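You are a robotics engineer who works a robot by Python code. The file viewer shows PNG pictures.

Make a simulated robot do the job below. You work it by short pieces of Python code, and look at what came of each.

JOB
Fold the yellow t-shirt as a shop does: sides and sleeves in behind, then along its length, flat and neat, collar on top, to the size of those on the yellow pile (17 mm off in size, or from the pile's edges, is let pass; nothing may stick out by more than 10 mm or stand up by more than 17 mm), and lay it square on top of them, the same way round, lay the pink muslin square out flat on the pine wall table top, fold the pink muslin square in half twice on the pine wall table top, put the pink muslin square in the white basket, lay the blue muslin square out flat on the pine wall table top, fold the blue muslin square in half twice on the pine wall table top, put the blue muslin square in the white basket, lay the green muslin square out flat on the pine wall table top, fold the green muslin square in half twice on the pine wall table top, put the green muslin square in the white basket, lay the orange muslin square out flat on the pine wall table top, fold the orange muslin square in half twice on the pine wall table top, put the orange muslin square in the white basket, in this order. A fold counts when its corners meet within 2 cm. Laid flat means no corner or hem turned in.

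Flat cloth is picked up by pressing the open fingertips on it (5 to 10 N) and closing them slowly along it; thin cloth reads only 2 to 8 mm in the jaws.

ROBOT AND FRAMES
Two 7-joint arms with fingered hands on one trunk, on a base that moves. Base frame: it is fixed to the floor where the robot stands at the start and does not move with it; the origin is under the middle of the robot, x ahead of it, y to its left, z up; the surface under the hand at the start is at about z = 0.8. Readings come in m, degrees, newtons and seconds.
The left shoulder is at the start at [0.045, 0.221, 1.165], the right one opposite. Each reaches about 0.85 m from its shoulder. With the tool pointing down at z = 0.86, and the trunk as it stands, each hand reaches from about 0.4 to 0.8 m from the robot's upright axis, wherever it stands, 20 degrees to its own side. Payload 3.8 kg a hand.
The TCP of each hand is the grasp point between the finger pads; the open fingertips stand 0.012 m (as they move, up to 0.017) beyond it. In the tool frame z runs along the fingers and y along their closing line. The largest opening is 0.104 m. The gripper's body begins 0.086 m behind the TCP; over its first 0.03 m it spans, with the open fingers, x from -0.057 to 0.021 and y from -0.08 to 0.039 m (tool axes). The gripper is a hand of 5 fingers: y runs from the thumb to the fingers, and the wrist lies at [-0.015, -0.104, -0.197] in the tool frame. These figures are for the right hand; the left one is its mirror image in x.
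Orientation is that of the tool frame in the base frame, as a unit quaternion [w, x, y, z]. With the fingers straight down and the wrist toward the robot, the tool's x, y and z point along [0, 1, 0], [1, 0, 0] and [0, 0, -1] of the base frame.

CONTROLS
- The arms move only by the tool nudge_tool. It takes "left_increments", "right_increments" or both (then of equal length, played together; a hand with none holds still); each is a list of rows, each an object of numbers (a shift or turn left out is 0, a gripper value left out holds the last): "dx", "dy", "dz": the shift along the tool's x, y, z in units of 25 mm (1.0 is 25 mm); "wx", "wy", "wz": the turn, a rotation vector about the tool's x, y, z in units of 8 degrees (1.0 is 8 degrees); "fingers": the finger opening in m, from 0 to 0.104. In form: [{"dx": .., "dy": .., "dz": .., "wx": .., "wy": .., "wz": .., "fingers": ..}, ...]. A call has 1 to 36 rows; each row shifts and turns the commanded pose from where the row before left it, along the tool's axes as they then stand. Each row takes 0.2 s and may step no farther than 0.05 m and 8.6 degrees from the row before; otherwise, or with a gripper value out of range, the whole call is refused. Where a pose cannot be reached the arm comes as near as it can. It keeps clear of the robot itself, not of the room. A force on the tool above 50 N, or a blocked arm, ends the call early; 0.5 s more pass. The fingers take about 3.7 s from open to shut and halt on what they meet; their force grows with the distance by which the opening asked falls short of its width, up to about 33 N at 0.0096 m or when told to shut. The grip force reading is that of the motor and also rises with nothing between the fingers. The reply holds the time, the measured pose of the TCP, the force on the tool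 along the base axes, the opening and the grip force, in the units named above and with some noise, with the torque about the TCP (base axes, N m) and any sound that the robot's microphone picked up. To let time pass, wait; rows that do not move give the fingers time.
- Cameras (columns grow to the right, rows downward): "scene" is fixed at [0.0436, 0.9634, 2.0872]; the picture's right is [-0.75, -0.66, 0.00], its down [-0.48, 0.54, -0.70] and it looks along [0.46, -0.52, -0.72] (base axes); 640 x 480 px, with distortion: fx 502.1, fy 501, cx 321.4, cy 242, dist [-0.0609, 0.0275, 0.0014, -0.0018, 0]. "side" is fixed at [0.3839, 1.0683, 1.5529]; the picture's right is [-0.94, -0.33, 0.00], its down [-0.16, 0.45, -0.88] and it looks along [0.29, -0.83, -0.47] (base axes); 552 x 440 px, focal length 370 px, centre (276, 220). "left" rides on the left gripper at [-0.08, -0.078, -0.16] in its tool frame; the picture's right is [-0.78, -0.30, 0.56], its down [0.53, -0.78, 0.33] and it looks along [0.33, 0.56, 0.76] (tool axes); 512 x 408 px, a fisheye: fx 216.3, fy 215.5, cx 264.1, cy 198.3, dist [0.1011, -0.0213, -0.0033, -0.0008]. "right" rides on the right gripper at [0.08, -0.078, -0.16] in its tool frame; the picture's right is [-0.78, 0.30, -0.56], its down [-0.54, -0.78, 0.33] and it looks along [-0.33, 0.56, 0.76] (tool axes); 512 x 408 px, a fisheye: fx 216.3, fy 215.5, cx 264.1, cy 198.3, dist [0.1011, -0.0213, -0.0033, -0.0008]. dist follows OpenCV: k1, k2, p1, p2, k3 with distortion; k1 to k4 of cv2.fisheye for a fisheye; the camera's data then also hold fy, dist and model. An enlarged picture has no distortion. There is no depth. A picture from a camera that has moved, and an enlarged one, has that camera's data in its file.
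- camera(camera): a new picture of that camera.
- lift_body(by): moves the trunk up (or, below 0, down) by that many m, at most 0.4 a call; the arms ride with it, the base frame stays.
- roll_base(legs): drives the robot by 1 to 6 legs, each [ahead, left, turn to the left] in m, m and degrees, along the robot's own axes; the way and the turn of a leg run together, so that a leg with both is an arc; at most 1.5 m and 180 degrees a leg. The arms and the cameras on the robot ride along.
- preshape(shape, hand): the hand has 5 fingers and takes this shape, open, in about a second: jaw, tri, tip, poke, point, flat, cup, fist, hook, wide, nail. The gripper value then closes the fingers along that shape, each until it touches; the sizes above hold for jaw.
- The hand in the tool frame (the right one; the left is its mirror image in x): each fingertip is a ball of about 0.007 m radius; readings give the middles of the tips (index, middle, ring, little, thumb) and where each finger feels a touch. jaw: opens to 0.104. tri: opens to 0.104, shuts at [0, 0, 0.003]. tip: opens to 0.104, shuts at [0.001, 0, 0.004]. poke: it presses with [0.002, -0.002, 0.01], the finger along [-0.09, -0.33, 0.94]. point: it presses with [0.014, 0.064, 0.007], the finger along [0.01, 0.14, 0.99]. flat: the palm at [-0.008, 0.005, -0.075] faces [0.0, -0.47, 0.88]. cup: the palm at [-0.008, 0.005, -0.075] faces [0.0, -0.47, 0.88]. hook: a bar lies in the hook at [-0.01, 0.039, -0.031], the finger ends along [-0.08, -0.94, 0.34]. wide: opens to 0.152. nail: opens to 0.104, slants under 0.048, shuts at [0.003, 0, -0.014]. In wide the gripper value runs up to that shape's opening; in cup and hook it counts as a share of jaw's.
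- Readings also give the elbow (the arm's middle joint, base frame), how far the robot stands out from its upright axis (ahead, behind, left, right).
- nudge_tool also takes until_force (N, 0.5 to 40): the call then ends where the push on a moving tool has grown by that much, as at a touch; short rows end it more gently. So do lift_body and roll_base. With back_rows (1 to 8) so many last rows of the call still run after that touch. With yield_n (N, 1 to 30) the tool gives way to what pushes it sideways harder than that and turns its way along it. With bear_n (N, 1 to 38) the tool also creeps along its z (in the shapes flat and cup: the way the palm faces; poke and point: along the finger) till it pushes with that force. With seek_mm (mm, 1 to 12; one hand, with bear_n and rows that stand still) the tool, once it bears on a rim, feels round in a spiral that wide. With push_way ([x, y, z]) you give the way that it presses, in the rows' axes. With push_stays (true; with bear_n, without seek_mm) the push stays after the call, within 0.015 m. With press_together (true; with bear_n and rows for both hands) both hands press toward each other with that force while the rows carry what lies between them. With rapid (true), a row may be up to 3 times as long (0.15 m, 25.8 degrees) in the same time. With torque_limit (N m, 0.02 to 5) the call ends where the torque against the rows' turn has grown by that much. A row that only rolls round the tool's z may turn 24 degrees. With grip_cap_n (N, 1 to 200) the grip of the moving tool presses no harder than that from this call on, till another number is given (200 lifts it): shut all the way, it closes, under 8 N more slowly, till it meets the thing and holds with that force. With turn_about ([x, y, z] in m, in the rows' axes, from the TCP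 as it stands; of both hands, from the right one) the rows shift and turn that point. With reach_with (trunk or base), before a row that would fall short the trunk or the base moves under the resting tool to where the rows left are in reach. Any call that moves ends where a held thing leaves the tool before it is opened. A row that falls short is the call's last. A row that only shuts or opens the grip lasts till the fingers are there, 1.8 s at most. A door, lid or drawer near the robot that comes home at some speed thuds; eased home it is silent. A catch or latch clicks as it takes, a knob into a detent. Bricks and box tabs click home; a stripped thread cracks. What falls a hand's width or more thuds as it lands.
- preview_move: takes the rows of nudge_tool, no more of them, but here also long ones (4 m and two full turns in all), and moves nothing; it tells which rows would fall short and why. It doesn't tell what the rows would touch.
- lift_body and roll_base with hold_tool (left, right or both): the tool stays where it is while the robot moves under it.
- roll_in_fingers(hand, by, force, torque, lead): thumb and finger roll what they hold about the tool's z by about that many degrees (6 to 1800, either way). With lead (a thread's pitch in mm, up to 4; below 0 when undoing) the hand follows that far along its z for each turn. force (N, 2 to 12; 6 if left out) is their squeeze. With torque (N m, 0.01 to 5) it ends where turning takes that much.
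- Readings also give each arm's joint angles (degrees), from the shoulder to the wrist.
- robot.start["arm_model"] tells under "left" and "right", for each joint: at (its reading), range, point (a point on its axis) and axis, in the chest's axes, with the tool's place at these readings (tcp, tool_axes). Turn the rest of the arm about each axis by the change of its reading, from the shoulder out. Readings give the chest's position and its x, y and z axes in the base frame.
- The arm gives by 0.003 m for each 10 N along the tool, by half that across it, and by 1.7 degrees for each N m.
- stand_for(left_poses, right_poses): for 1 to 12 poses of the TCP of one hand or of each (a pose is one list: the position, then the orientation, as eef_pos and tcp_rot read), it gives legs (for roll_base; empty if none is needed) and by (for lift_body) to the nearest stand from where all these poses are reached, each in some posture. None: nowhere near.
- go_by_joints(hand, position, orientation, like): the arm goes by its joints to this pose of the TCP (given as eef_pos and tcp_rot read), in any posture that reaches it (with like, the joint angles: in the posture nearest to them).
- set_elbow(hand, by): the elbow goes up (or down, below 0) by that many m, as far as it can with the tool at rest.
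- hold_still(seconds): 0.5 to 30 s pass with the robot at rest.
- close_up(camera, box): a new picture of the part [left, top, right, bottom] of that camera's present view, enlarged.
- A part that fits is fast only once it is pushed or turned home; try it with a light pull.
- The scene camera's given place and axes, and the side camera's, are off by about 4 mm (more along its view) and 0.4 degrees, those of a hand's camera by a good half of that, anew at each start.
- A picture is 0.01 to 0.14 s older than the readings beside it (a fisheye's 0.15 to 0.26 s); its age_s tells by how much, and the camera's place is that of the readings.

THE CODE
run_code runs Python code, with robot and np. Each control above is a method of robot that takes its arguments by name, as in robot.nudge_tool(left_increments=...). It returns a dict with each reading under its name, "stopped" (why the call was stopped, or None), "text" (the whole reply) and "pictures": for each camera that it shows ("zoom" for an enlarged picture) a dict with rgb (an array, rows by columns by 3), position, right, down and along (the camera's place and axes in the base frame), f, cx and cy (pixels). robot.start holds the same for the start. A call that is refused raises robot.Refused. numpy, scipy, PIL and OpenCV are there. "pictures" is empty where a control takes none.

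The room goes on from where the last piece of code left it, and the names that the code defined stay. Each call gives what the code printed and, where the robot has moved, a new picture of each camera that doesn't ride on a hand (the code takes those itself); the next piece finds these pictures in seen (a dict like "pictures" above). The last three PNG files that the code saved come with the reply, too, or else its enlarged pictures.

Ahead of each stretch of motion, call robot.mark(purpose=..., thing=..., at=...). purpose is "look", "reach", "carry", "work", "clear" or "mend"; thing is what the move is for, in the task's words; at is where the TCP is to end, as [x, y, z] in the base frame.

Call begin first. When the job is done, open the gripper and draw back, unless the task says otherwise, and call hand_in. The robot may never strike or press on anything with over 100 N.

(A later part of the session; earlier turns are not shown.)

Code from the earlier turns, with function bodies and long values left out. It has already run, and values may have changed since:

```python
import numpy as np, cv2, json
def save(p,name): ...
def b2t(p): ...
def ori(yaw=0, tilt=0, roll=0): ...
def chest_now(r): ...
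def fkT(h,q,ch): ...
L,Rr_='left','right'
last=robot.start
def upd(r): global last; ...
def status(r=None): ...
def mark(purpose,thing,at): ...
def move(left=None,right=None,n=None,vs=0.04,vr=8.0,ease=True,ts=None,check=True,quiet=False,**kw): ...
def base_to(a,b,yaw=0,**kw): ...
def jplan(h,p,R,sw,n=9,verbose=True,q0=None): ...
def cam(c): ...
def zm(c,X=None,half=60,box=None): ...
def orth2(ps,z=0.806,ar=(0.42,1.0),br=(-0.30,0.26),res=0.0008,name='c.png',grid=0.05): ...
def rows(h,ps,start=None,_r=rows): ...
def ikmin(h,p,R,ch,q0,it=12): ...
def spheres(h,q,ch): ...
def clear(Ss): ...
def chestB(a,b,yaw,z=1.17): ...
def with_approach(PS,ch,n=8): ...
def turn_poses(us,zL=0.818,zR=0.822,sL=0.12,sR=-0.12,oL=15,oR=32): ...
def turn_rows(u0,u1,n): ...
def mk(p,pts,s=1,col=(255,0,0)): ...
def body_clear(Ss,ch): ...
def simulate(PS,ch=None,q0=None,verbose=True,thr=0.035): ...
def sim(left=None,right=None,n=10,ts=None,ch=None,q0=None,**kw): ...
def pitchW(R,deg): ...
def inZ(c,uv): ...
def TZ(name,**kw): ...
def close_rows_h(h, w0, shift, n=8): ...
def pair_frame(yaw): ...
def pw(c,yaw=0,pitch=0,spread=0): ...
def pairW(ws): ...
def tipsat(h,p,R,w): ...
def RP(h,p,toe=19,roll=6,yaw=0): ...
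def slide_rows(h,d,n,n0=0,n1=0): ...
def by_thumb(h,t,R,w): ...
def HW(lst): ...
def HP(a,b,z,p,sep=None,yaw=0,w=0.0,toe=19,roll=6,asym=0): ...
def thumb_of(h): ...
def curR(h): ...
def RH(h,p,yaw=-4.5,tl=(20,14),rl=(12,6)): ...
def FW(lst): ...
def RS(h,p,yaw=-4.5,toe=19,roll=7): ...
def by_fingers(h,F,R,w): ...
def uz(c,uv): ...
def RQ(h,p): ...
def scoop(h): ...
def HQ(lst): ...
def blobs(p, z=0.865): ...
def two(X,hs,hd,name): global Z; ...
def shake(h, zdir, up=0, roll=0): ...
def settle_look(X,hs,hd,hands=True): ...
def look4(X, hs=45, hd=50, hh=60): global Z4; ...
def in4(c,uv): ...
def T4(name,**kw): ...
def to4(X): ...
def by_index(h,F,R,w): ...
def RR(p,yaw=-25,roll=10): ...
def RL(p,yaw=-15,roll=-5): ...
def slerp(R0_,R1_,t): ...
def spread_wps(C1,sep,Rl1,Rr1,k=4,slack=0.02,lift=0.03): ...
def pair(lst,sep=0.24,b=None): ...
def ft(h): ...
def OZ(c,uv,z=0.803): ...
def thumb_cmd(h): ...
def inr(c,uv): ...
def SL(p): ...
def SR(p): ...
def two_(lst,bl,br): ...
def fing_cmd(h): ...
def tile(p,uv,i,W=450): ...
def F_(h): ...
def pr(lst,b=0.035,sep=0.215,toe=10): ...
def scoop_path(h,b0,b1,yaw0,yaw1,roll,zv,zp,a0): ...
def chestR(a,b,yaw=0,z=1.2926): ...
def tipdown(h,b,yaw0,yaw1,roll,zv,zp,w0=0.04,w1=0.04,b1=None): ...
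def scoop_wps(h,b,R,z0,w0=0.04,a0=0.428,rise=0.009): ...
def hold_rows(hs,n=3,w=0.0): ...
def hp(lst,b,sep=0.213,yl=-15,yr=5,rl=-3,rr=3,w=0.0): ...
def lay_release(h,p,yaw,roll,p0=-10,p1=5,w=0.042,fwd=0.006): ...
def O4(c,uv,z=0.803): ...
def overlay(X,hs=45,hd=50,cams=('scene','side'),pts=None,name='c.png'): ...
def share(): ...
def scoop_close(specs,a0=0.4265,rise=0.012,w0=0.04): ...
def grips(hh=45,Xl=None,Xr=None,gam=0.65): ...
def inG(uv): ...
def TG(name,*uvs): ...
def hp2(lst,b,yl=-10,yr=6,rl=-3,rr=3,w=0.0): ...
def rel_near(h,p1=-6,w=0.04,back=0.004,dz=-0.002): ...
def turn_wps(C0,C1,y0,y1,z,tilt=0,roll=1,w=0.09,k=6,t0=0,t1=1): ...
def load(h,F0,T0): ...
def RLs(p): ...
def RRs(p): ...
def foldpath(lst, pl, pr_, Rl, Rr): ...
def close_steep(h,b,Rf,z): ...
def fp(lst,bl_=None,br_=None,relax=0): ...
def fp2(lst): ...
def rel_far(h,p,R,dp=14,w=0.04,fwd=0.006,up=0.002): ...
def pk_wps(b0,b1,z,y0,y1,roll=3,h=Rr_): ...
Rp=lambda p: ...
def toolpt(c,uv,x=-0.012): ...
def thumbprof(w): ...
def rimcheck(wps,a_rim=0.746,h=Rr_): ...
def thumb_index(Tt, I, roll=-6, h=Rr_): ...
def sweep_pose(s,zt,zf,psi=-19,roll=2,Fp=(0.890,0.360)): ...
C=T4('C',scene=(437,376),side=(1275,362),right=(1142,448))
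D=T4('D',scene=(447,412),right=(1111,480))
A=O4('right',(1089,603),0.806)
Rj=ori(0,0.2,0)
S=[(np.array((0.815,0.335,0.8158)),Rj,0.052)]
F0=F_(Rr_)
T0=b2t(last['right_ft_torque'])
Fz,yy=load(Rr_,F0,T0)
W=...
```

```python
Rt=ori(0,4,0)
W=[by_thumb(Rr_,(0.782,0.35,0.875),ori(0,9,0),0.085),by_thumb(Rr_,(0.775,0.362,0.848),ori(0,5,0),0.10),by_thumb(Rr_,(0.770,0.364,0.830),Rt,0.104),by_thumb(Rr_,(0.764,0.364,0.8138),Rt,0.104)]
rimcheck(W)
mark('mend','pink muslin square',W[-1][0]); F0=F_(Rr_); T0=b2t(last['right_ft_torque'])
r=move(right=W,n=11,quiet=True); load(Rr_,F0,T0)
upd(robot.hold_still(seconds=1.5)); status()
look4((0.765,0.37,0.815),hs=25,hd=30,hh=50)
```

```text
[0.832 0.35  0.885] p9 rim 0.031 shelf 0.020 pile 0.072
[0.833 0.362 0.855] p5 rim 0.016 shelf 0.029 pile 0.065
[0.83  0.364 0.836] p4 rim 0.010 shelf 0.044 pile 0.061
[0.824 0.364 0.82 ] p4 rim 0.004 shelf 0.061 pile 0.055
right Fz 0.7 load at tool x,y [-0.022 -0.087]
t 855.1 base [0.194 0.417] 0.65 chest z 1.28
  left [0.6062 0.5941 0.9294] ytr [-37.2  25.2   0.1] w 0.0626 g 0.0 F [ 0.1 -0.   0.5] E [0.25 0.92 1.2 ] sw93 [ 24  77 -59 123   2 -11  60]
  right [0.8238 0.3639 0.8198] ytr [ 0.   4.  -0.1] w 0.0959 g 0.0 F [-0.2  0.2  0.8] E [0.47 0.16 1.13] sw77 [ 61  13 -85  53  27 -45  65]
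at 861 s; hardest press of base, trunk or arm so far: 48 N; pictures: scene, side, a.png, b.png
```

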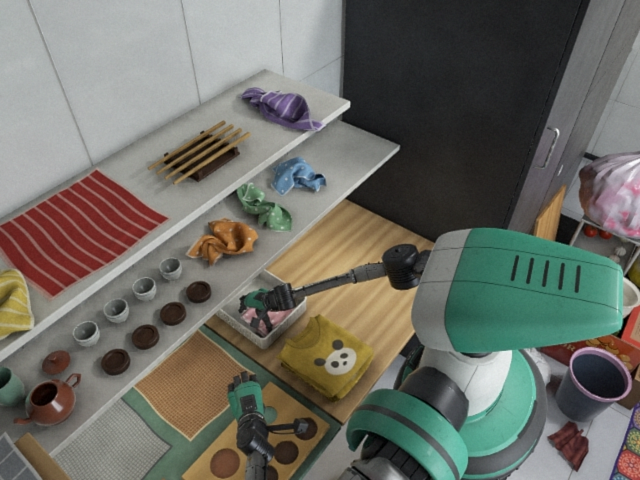

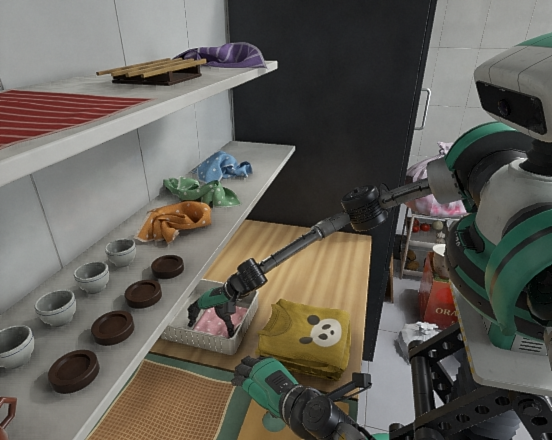

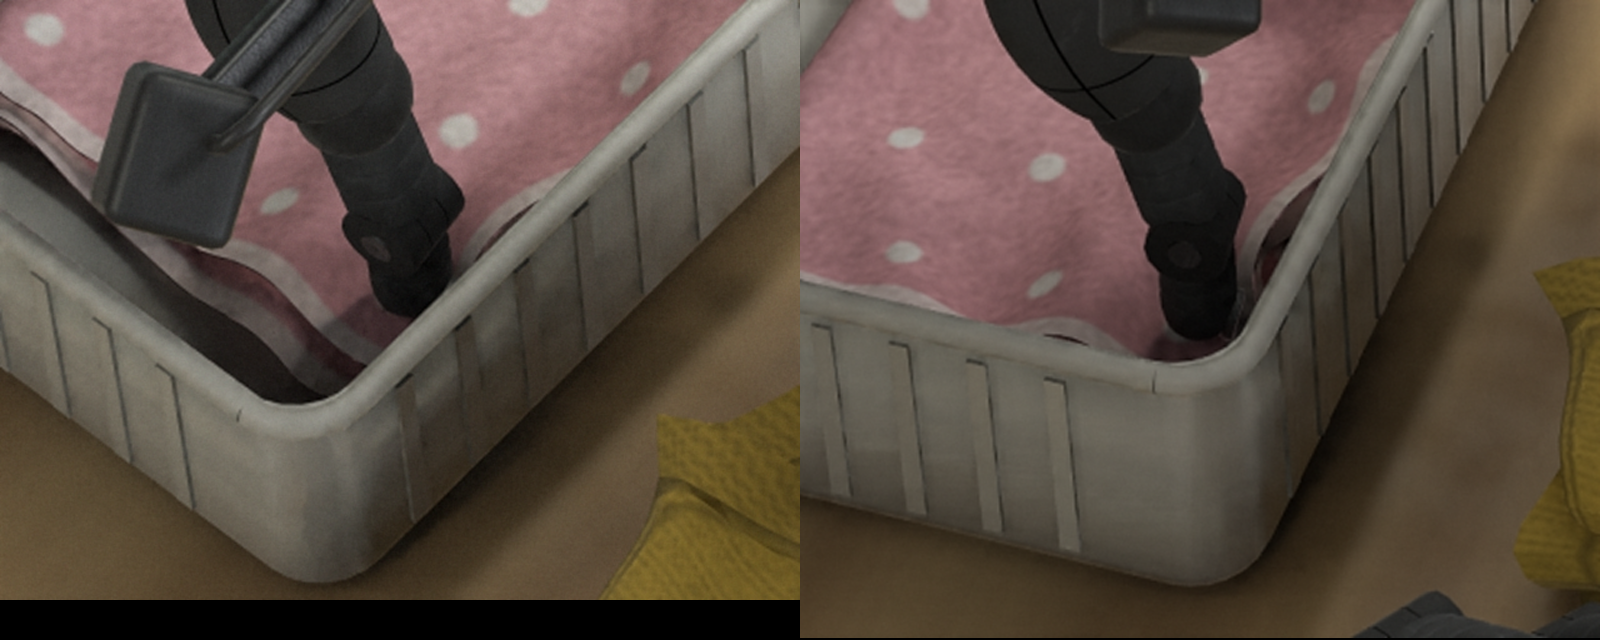

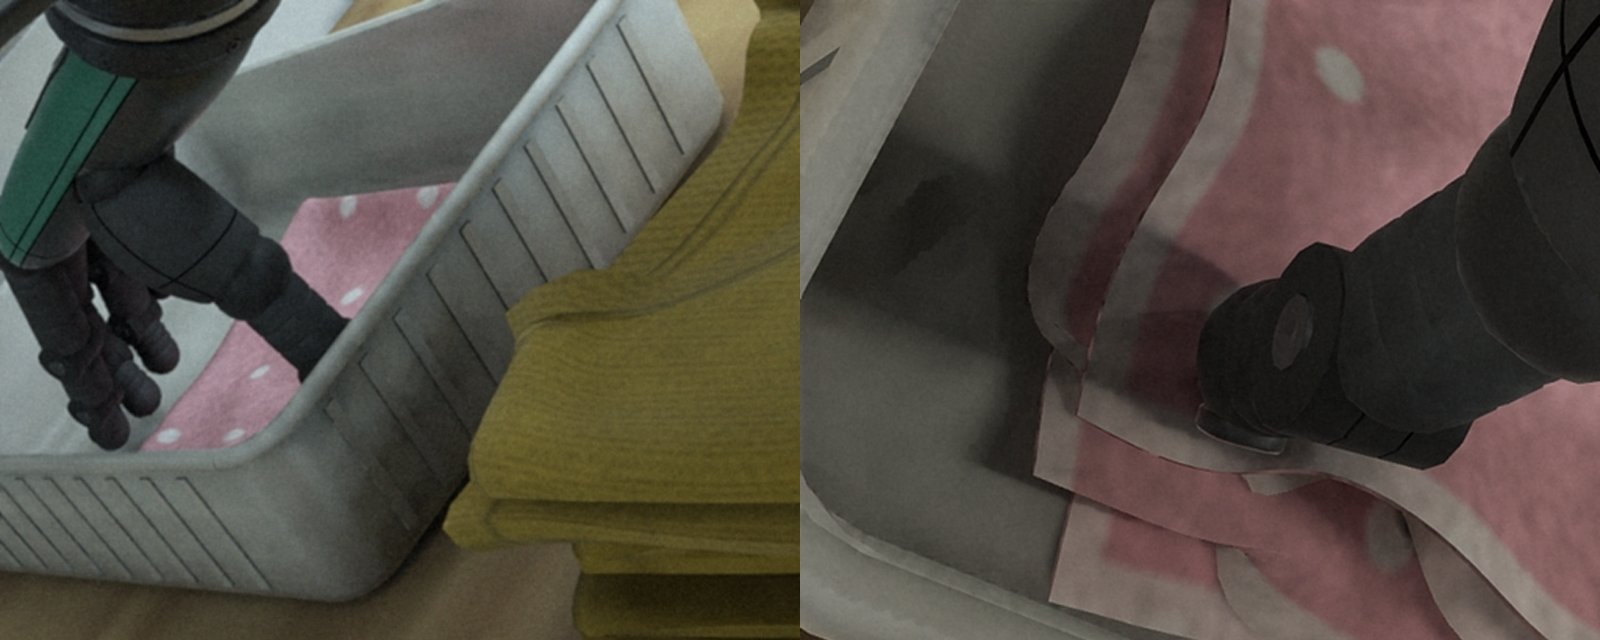

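```python
A=O4('right',(1048,601),0.806); C=O4('right',(1078,415),0.812); Bf=O4('right',(1033,474),0.810); O4('right',(1085,372),0.811)
print(np.linalg.norm(C-A)); O4('right',(900,548),0.86); O4('right',(1040,603),0.86); print(Z4['right']['position'])
z=zm('right',(0.755,0.36,0.81),65); save(cv2.resize((255*(z['rgb']/255.)**0.65).astype(np.uint8),None,fx=2,fy=2,interpolation=cv2.INTER_CUBIC),'a.png')
```

```text
right (1048, 601) [0.7406 0.3759 0.806 ]
right (1078, 415) [0.7556 0.3825 0.812 ]
right (1033, 474) [0.7497 0.3839 0.81  ]
right (1085, 372) [0.7596 0.3831 0.811 ]
0.01748204431796548
right (900, 548) [0.7377 0.4089 0.86  ]
right (1040, 603) [0.7376 0.3984 0.86  ]
[0.7322 0.4444 0.9742]
at 864 s; hardest press of base, trunk or arm so far: 48 N; pictures: a.png
```

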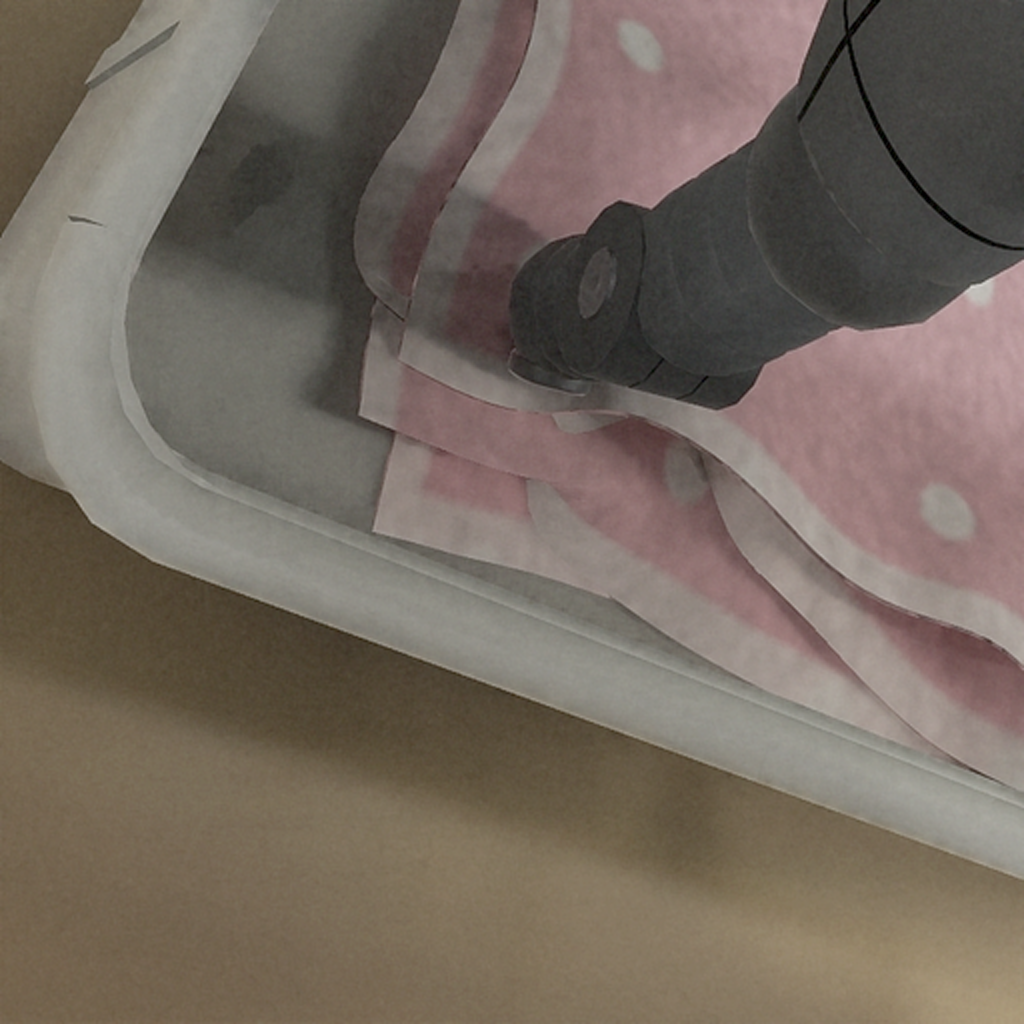

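```python
S=[by_thumb(Rr_,(0.763,0.364,0.8128),Rt,0.104),by_thumb(Rr_,(0.7565,0.363,0.8128),ori(0,3,0),0.104)]
mark('mend','pink muslin square',S[-1][0])
r=move(right=S,n=4,quiet=True); load(Rr_,F0,T0)
z=zm('right',(0.755,0.36,0.81),55); a1=(255*(z['rgb']/255.)**0.65).astype(np.uint8)
W=[by_thumb(Rr_,(0.760,0.363,0.828),ori(0,3,0),0.104),by_thumb(Rr_,(0.768,0.362,0.852),ori(0,5,0),0.10)]
rimcheck(W); mark('clear','pink muslin square',W[-1][0])
r=move(right=W,n=5)
look4((0.765,0.37,0.815),hs=25,hd=30,hh=45)
save(cv2.resize(a1,None,fx=1.6,fy=1.6),'c.png')
```

```text
right Fz 3.1 load at tool x,y [-0.005 -0.059]
[0.82  0.363 0.833] p3 rim 0.001 shelf 0.047 pile 0.052
[0.826 0.362 0.859] p5 rim 0.009 shelf 0.029 pile 0.058
t 869.8 base [0.194 0.417] 0.65 chest z 1.28
  left [0.6063 0.5942 0.9294] ytr [-37.2  25.2   0.1] w 0.0626 g 0.1 F [ 0.1 -0.1  0.6] E [0.25 0.92 1.2 ] sw93 [ 24  77 -59 123   2 -11  60]
  right [0.826  0.3631 0.8598] ytr [-0.  5. -0.] w 0.0987 g 0.0 F [0.  0.3 0.2] E [0.47 0.14 1.14] sw76 [ 63  17 -83  62  27 -51  65]
at 870 s; hardest press of base, trunk or arm so far: 48 N; pictures: scene, side, a.png, b.png, c.png
```

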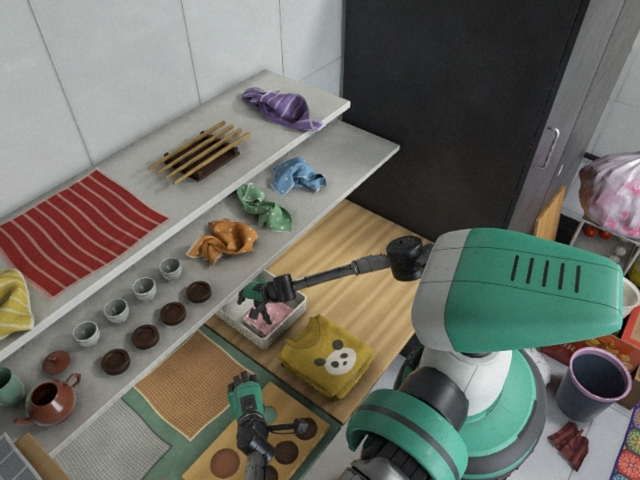

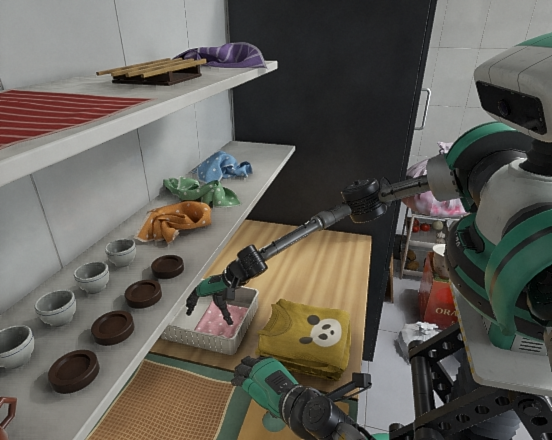

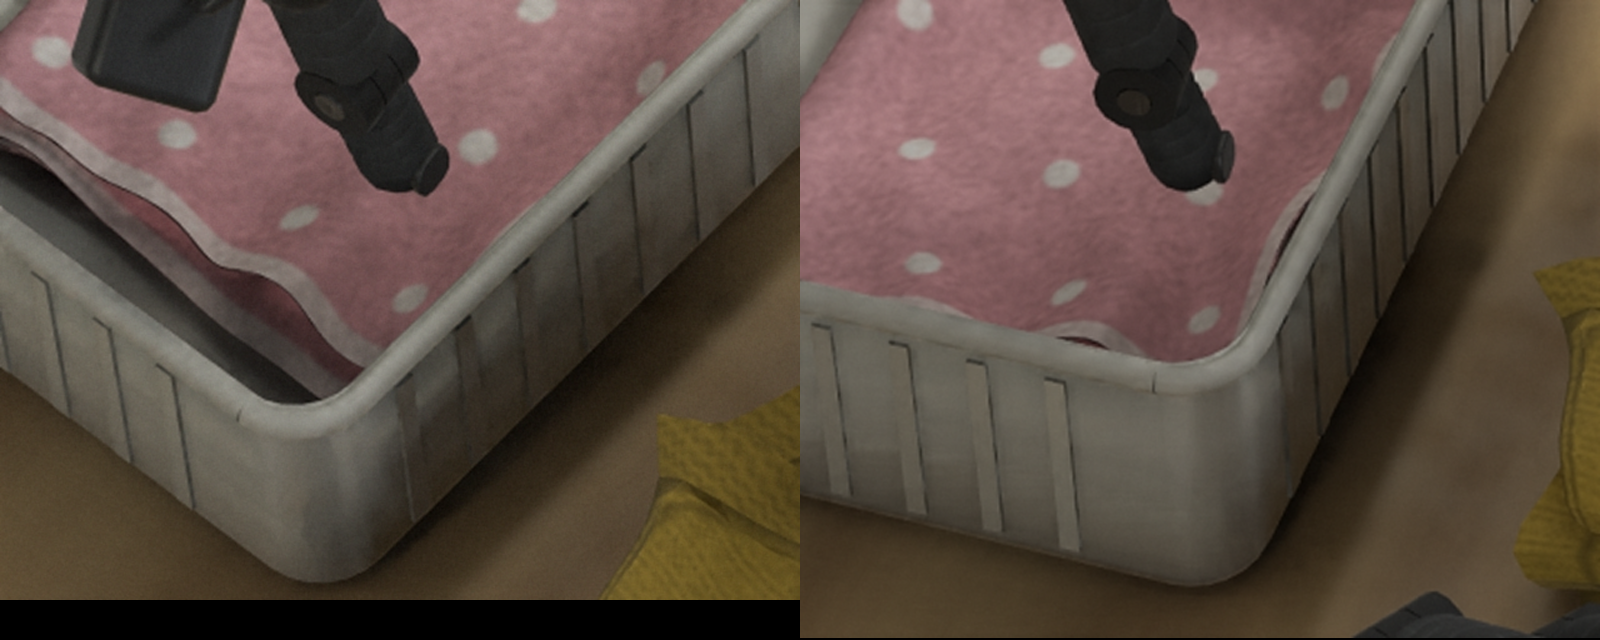

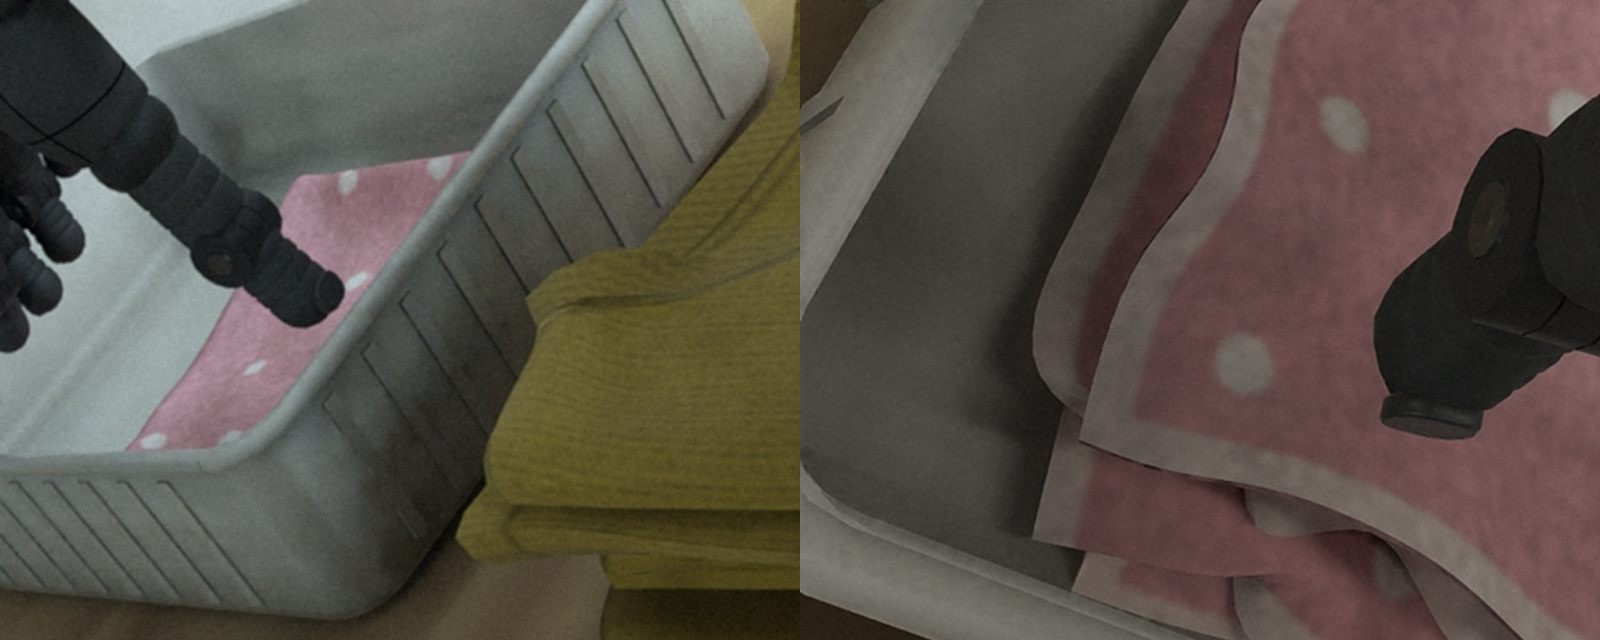

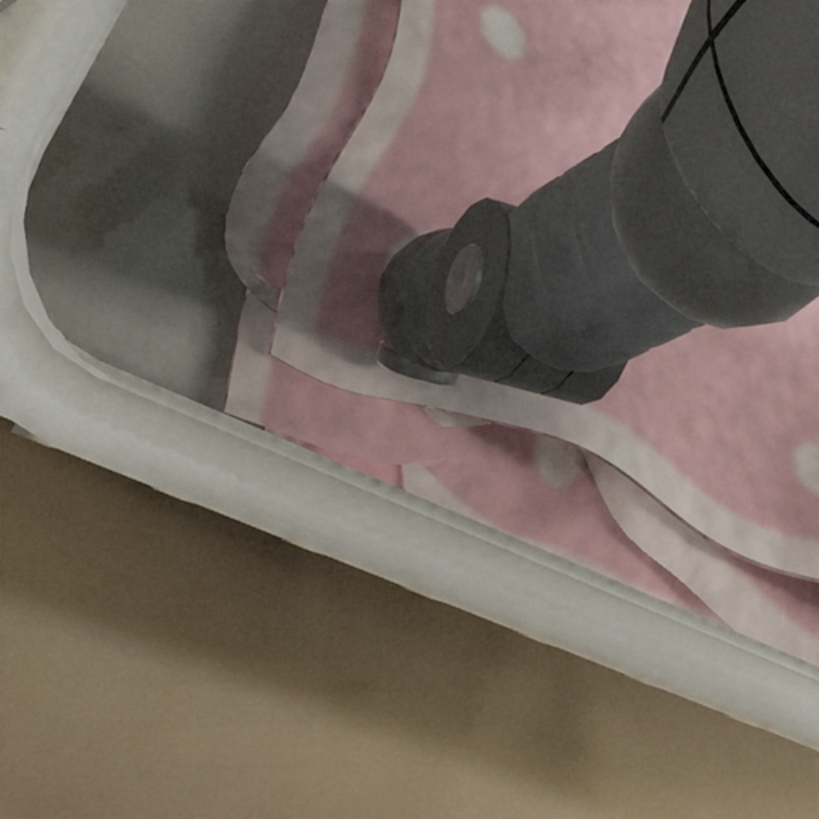

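```python
O4('right',(1071,590),0.809);O4('right',(1080,440),0.816)
za=zm('scene',(0.88,0.08,1.15),42); zb=zm('side',(0.88,0.08,1.15),40)
save(cv2.resize(za['rgb'],None,fx=2,fy=2,interpolation=cv2.INTER_CUBIC),'a.png'); save(cv2.resize(zb['rgb'],None,fx=2.3,fy=2.3,interpolation=cv2.INTER_CUBIC),'b.png')
orth2([zm('scene',(0.87,0.22,1.15),85)],1.145,(0.72,1.02),(-0.08,0.56),0.0005,grid=0.05)
```

```text
right (1071, 590) [0.7399 0.376  0.809 ]
right (1080, 440) [0.7521 0.3839 0.816 ]
at 870 s; hardest press of base, trunk or arm so far: 48 N; pictures: a.png, b.png, c.png
```

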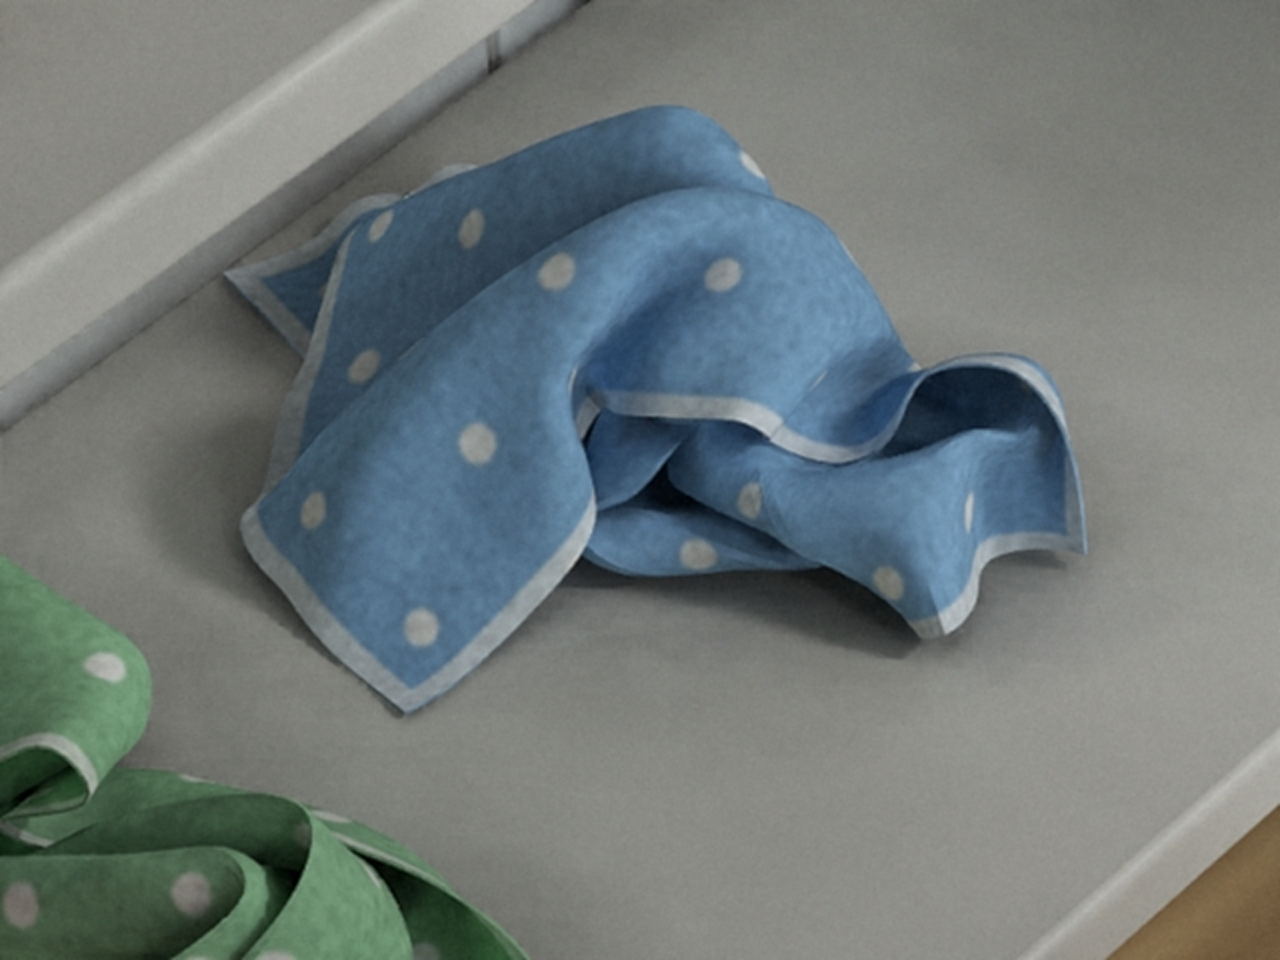

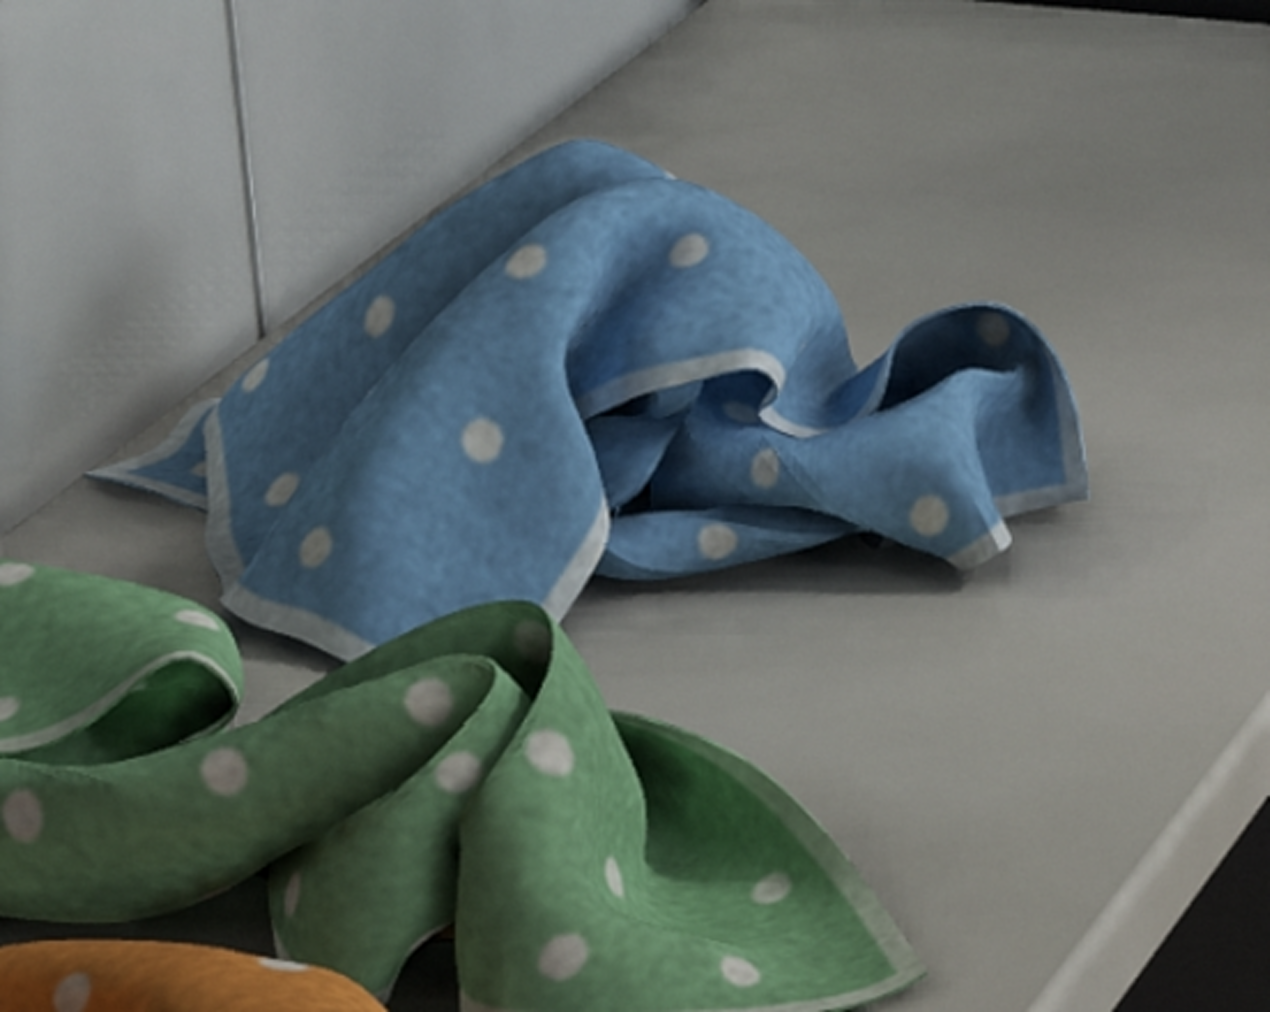

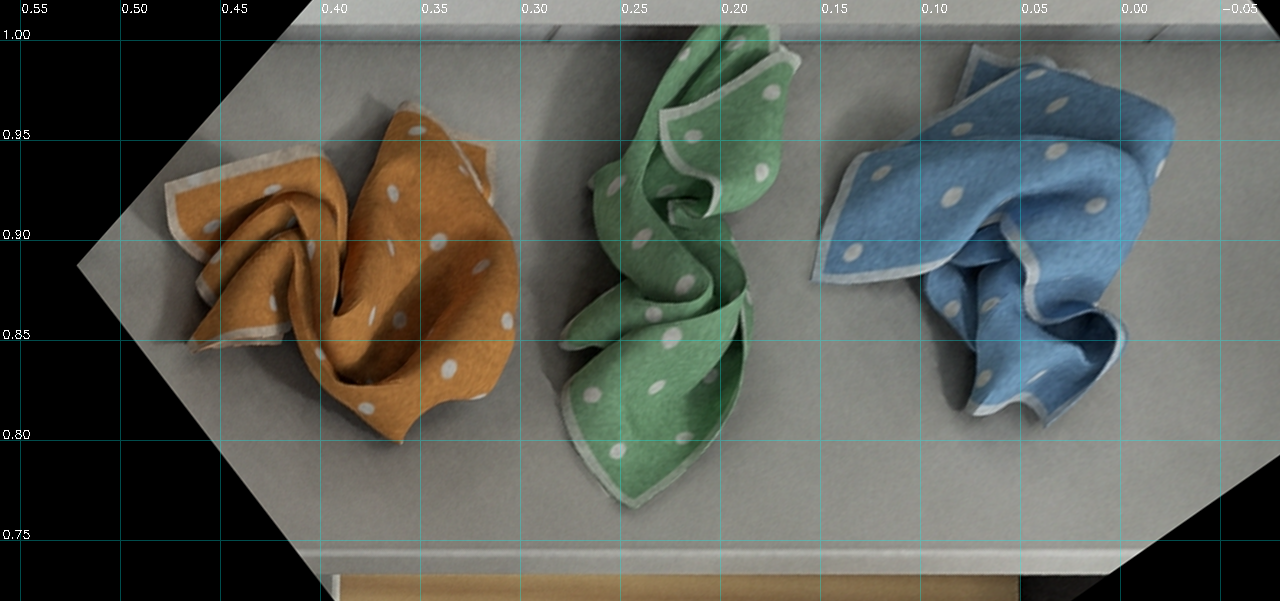

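```python
def shelf_wps(h,b,yaw,roll,z,zp,w=0.045,e=0.748,yaw1=None):
    yaw1=yaw if yaw1 is None else yaw1; d=e-0.426
    return [by_fingers(h,(0.474+d,b,z),ori(yaw1,-3,roll),w),by_fingers(h,(0.463+d,b,z),ori(yaw1,8,roll),w),by_fingers(h,(0.455+d,b,(z+zp)/2),ori(yaw1,28,roll),w),by_fingers(h,(0.447+d,b,zp),ori(yaw1,50,roll),w),by_fingers(h,(0.433+d,b,zp),ori(yaw1,58,roll),0.03)]
def close_steep_e(h,b,Rf,z,e=0.426):
    return [(p+np.array([e-0.426,0,0]),R,w) for p,R,w in close_steep(h,b,Rf,z)]
wr=[(np.array((0.81,0.34,0.905)),ori(3,20,0),0.085),(np.array((0.72,0.26,0.95)),ori(10,35,0),0.06),(np.array((0.655,0.19,1.03)),ori(18,50,0),0.048)]
wl=[(np.array((0.63,0.56,1.02)),ori(-32,25,0),0.055),(np.array((0.655,0.50,1.14)),ori(-26,25,0),0.048),(np.array((0.675,0.43,1.20)),ori(-20,25,0),0.045)]
rimcheck(wr); e=sim(left=wl,right=wr,n=14)
ch=chestR(0.2,0.23,0,1.279)
Rv=ori(-18,-3,-2)
A_=[by_fingers(L,(0.78,0.16,1.195),ori(-19,15,-1),0.045),by_fingers(L,(0.87,0.13,1.185),ori(-18,8,-2),0.045),by_fingers(L,(0.905,0.124,1.175),ori(-18,3,-2),0.045),by_fingers(L,(0.906,0.124,1.146),Rv,0.045)]
e2=sim(left=A_,n=12,q0=e[3],ch=ch)
e3=sim(left=shelf_wps(L,0.125,-18,-2,1.146,1.145),n=18,q0=e2[3],ch=ch)
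```

```text
[0.81  0.34  0.905] p20 rim 0.031 shelf 0.068 pile 0.054
[0.72 0.26 0.95] p35 rim 0.091 shelf 0.072 pile 0.051
[0.655 0.19  1.03 ] p50 rim 0.180 shelf 0.081 pile 0.122
err {'left': 0, 'right': 0} arm-arm (0.141, 'knuck', 'cam', 2) {}
   left [ 71.  38. -59. 126.  34. -79.  56.] sw68 E [0.44 0.8  1.21]
   right [ 40.  86. -79. 128. -63. -40. 132.] sw103 E [ 0.25 -0.09  1.24]
err {'left': 0.016} arm-arm (0.227, 'cam', 'palm', 4) {('left', 'shelf'): (0.032, 'knuck', 11), ('left', 'shelf2'): (0.019, 'wrist', 9), ('right', 'fridge'): (0.012, 'elbow', 0)}
   left [ 94. -19. -56.  14.  52. -65.  14.] sw58 E [0.48 0.33 1.31]
err {'left': 0.0001} arm-arm (0.09, 'cam', 'cam', 17) {('left', 'shelf'): (0.01, 'knuck', 15), ('right', 'fridge'): (0.012, 'elbow', 0)}
   left [ 55.  21. -77. 107. -34. -61.  86.] sw61 E [0.45 0.53 1.12]
at 870 s; hardest press of base, trunk or arm so far: 48 N; pictures: none, as the robot has not moved
```

```python
wr=[(np.array((0.812,0.345,0.903)),ori(3,19,0),0.085),(np.array((0.755,0.30,0.945)),ori(8,30,0),0.065)]
e=sim(left=wl,right=wr,n=14)
pk=(np.array((0.66,0.21,1.0)),ori(20,52,0))
q,err=ikmin(Rr_,pk[0],pk[1],chest_now(last),[2,25,-17,109,-20,-22,45],it=40); print(q.round(0),err,fkT(Rr_,q,chest_now(last))[2][3])
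q0={L:e[3][L],Rr_:q}
for ba,bb,yw in((0.212,0.19,-22),(0.212,0.17,-22),(0.212,0.19,-28)):
    ch=chestR(ba,bb,0,1.279); print(ba,bb,yw)
    A_=[by_fingers(L,(0.78,0.15,1.195),ori(yw,15,-1),0.045),by_fingers(L,(0.87,0.13,1.185),ori(yw,8,-2),0.045),by_fingers(L,(0.905,0.124,1.175),ori(yw,3,-2),0.045),by_fingers(L,(0.906,0.124,1.146),ori(yw,-3,-2),0.045)]
    e2=sim(left=A_,n=12,q0=q0,ch=ch)
    e3=sim(left=shelf_wps(L,0.125,yw,-2,1.146,1.145),n=18,q0=e2[3],ch=ch)
```

```text
err {'left': 0, 'right': 0} arm-arm (0.126, 'knuck', 'cam', 4) {('right', 'shelf'): (0.031, 'wrist', 0)}
   left [ 71.  38. -59. 126.  34. -79.  56.] sw68 E [0.44 0.8  1.21]
   right [ 54.  49. -83. 106. -10. -50.  88.] sw80 E [ 0.39 -0.    1.15]
[-23.  39.  -2. 123. -15.  -3.  49.] 8.259888077562061e-05 [0.1484 0.0123 1.0589]
0.212 0.19 -22
err {'left': 0.0001} arm-arm (0.266, 'cam', 'palm', 4) {('left', 'shelf'): (0.033, 'knuck', 11), ('left', 'shelf2'): (0.019, 'wrist', 9)}
   left [ 92.  -9. -60.  27.  58. -69.  11.] sw61 E [0.51 0.34 1.29]
err {'left': 0.0001} arm-arm (0.132, 'cam', 'cam', 17) {('left', 'shelf'): (0.009, 'knuck', 16), ('left', 'shelf2'): (0.034, 'wrist', 0)}
   left [ 48.  31. -70. 115. -34. -52.  83.] sw59 E [0.43 0.54 1.1 ]
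0.212 0.17 -22
err {'left': 0.0002} arm-arm (0.278, 'cam', 'palm', 2) {('left', 'shelf'): (0.033, 'knuck', 11), ('left', 'shelf2'): (0.019, 'wrist', 9)}
   left [ 90.  -3. -61.  34.  59. -71.  13.] sw61 E [0.52 0.35 1.28]
err {'left': 0.0001} arm-arm (0.146, 'cam', 'cam', 17) {('left', 'shelf'): (0.009, 'knuck', 16), ('left', 'shelf2'): (0.034, 'wrist', 0)}
   left [ 46.  34. -67. 117. -34. -50.  82.] sw58 E [0.42 0.53 1.1 ]
0.212 0.19 -28
err {'left': 0.0002} arm-arm (0.275, 'cam', 'palm', 4) {('left', 'shelf'): (0.033, 'knuck', 11), ('left', 'shelf2'): (0.019, 'wrist', 9)}
   left [ 93. -10. -60.  22.  64. -68.   2.] sw61 E [0.51 0.34 1.3 ]
err {'left': 0.0001} arm-arm (0.148, 'cam', 'cam', 17) {('left', 'shelf'): (0.009, 'knuck', 16), ('left', 'shelf2'): (0.034, 'wrist', 0)}
   left [ 41.  31. -60. 115. -31. -40.  76.] sw52 E [0.41 0.54 1.08]
at 870 s; hardest press of base, trunk or arm so far: 48 N; pictures: none, as the robot has not moved
```

```python
mark('clear','pink muslin square',wr[-1][0])
r=move(left=wl,right=wr,n=12)
qq=jplan(Rr_,pk[0],pk[1],30,q0=np.array([2,25,-17,109,-20,-22,45.]))
```

```text
t 873.3 base [0.194 0.417] 0.65 chest z 1.279
  left [0.6759 0.4305 1.1997] ytr [-20.2  25.2   0.2] w 0.0458 g 0.2 F [-0.1 -0.1  0.6] E [0.44 0.8  1.2 ] sw67 [ 70  38 -58 126  33 -79  55]
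  right [0.7552 0.2999 0.9452] ytr [ 8.1 29.9  0. ] w 0.0661 g 0.1 F [ 0.2 -0.   0.1] E [ 0.39 -0.    1.15] sw81 [ 56  49 -84 106 -10 -50  88]
right [-22.  21.   5. 123.  74. -15. -52.] 0.0
   [0.76 0.3  0.95] E [ 0.39 -0.    1.15] W [0.57 0.26 1.06] [ 0.5   0.07 -0.87]
   [0.72 0.35 0.93] E [0.38 0.01 1.12] W [0.56 0.28 1.07] [ 0.38  0.15 -0.91]
   [0.69 0.39 0.94] E [0.36 0.02 1.09] W [0.55 0.29 1.08] [ 0.3   0.25 -0.92]
   [0.67 0.42 0.95] E [0.33 0.03 1.07] W [0.54 0.29 1.08] [ 0.26  0.36 -0.89]
   [0.66 0.42 0.97] E [0.3  0.04 1.04] W [0.54 0.27 1.08] [ 0.28  0.46 -0.84]
   [0.66 0.4  0.99] E [0.26 0.06 1.03] W [0.53 0.24 1.08] [ 0.36  0.53 -0.77]
   [0.67 0.36 1.  ] E [0.22 0.07 1.02] W [0.51 0.21 1.07] [ 0.48  0.53 -0.7 ]
   [0.67 0.29 1.01] E [0.18 0.08 1.01] W [0.49 0.17 1.05] [ 0.62  0.45 -0.64]
   [0.66 0.21 1.  ] E [0.13 0.09 1.02] W [0.46 0.12 1.04] [ 0.74  0.27 -0.62]
at 873 s; hardest press of base, trunk or arm so far: 48 N; pictures: scene, side
```

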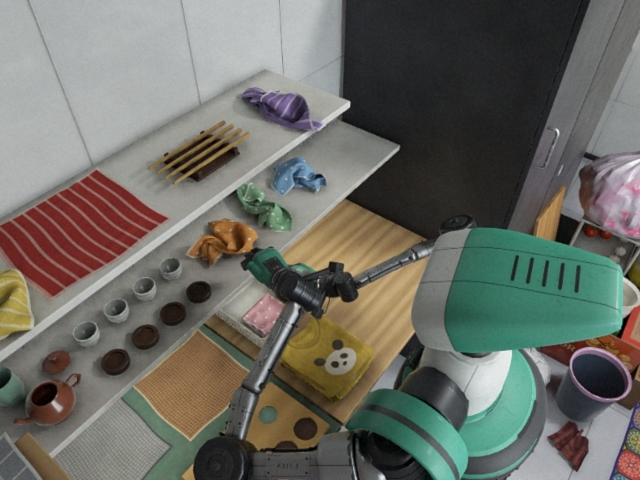

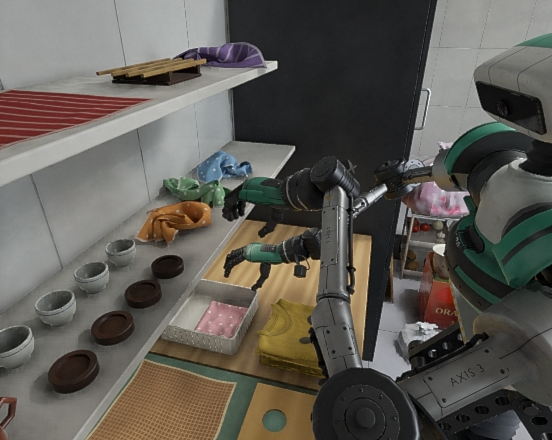

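```python
mark('reach','blue muslin square',(0.694,0.19,1.20))
upd(robot.set_elbow(hand='right',by=-0.12)); status()
if b2t(last['right_elbow'])[1]>0.06:
    base_to(0.21,0.18,0)
    look4((0.87,0.11,1.15),hs=45,hd=45,hh=90)
    save(cv2.resize(cam('left')['rgb'],None,fx=2,fy=2),'c.png')
```

```text
t 875.0 base [0.194 0.417] 0.65 chest z 1.28
  left [0.6761 0.4304 1.2001] ytr [-20.2  25.3   0.1] w 0.0458 g 0.2 F [-0.6  0.2  0.5] E [0.44 0.8  1.21] sw68 [ 71  38 -59 126  34 -79  56]
  right [0.7553 0.2997 0.9451] ytr [ 8.2 29.9 -0.1] w 0.0661 g 0.0 F [0.3 0.1 0. ] E [0.31 0.06 1.04] sw41 [ 17  31 -36 106  -9 -45  47]
t 877.3 base [0.209 0.188] -0.25 chest z 1.28
  left [0.6926 0.1947 1.1998] ytr [-21.1  24.9   0.2] w 0.0458 g 0.1 F [0.1 0.1 0.5] E [0.46 0.57 1.21] sw68 [ 71  38 -59 126  34 -79  55]
  right [0.7697 0.0631 0.9451] ytr [ 7.3 30.  -0.1] w 0.0661 g 0.1 F [-0.1 -0.1  0.1] E [ 0.32 -0.17  1.03] sw41 [ 17  31 -36 106  -9 -45  47]
at 877 s; hardest press of base, trunk or arm so far: 48 N; pictures: scene, side, a.png, b.png, c.png
```

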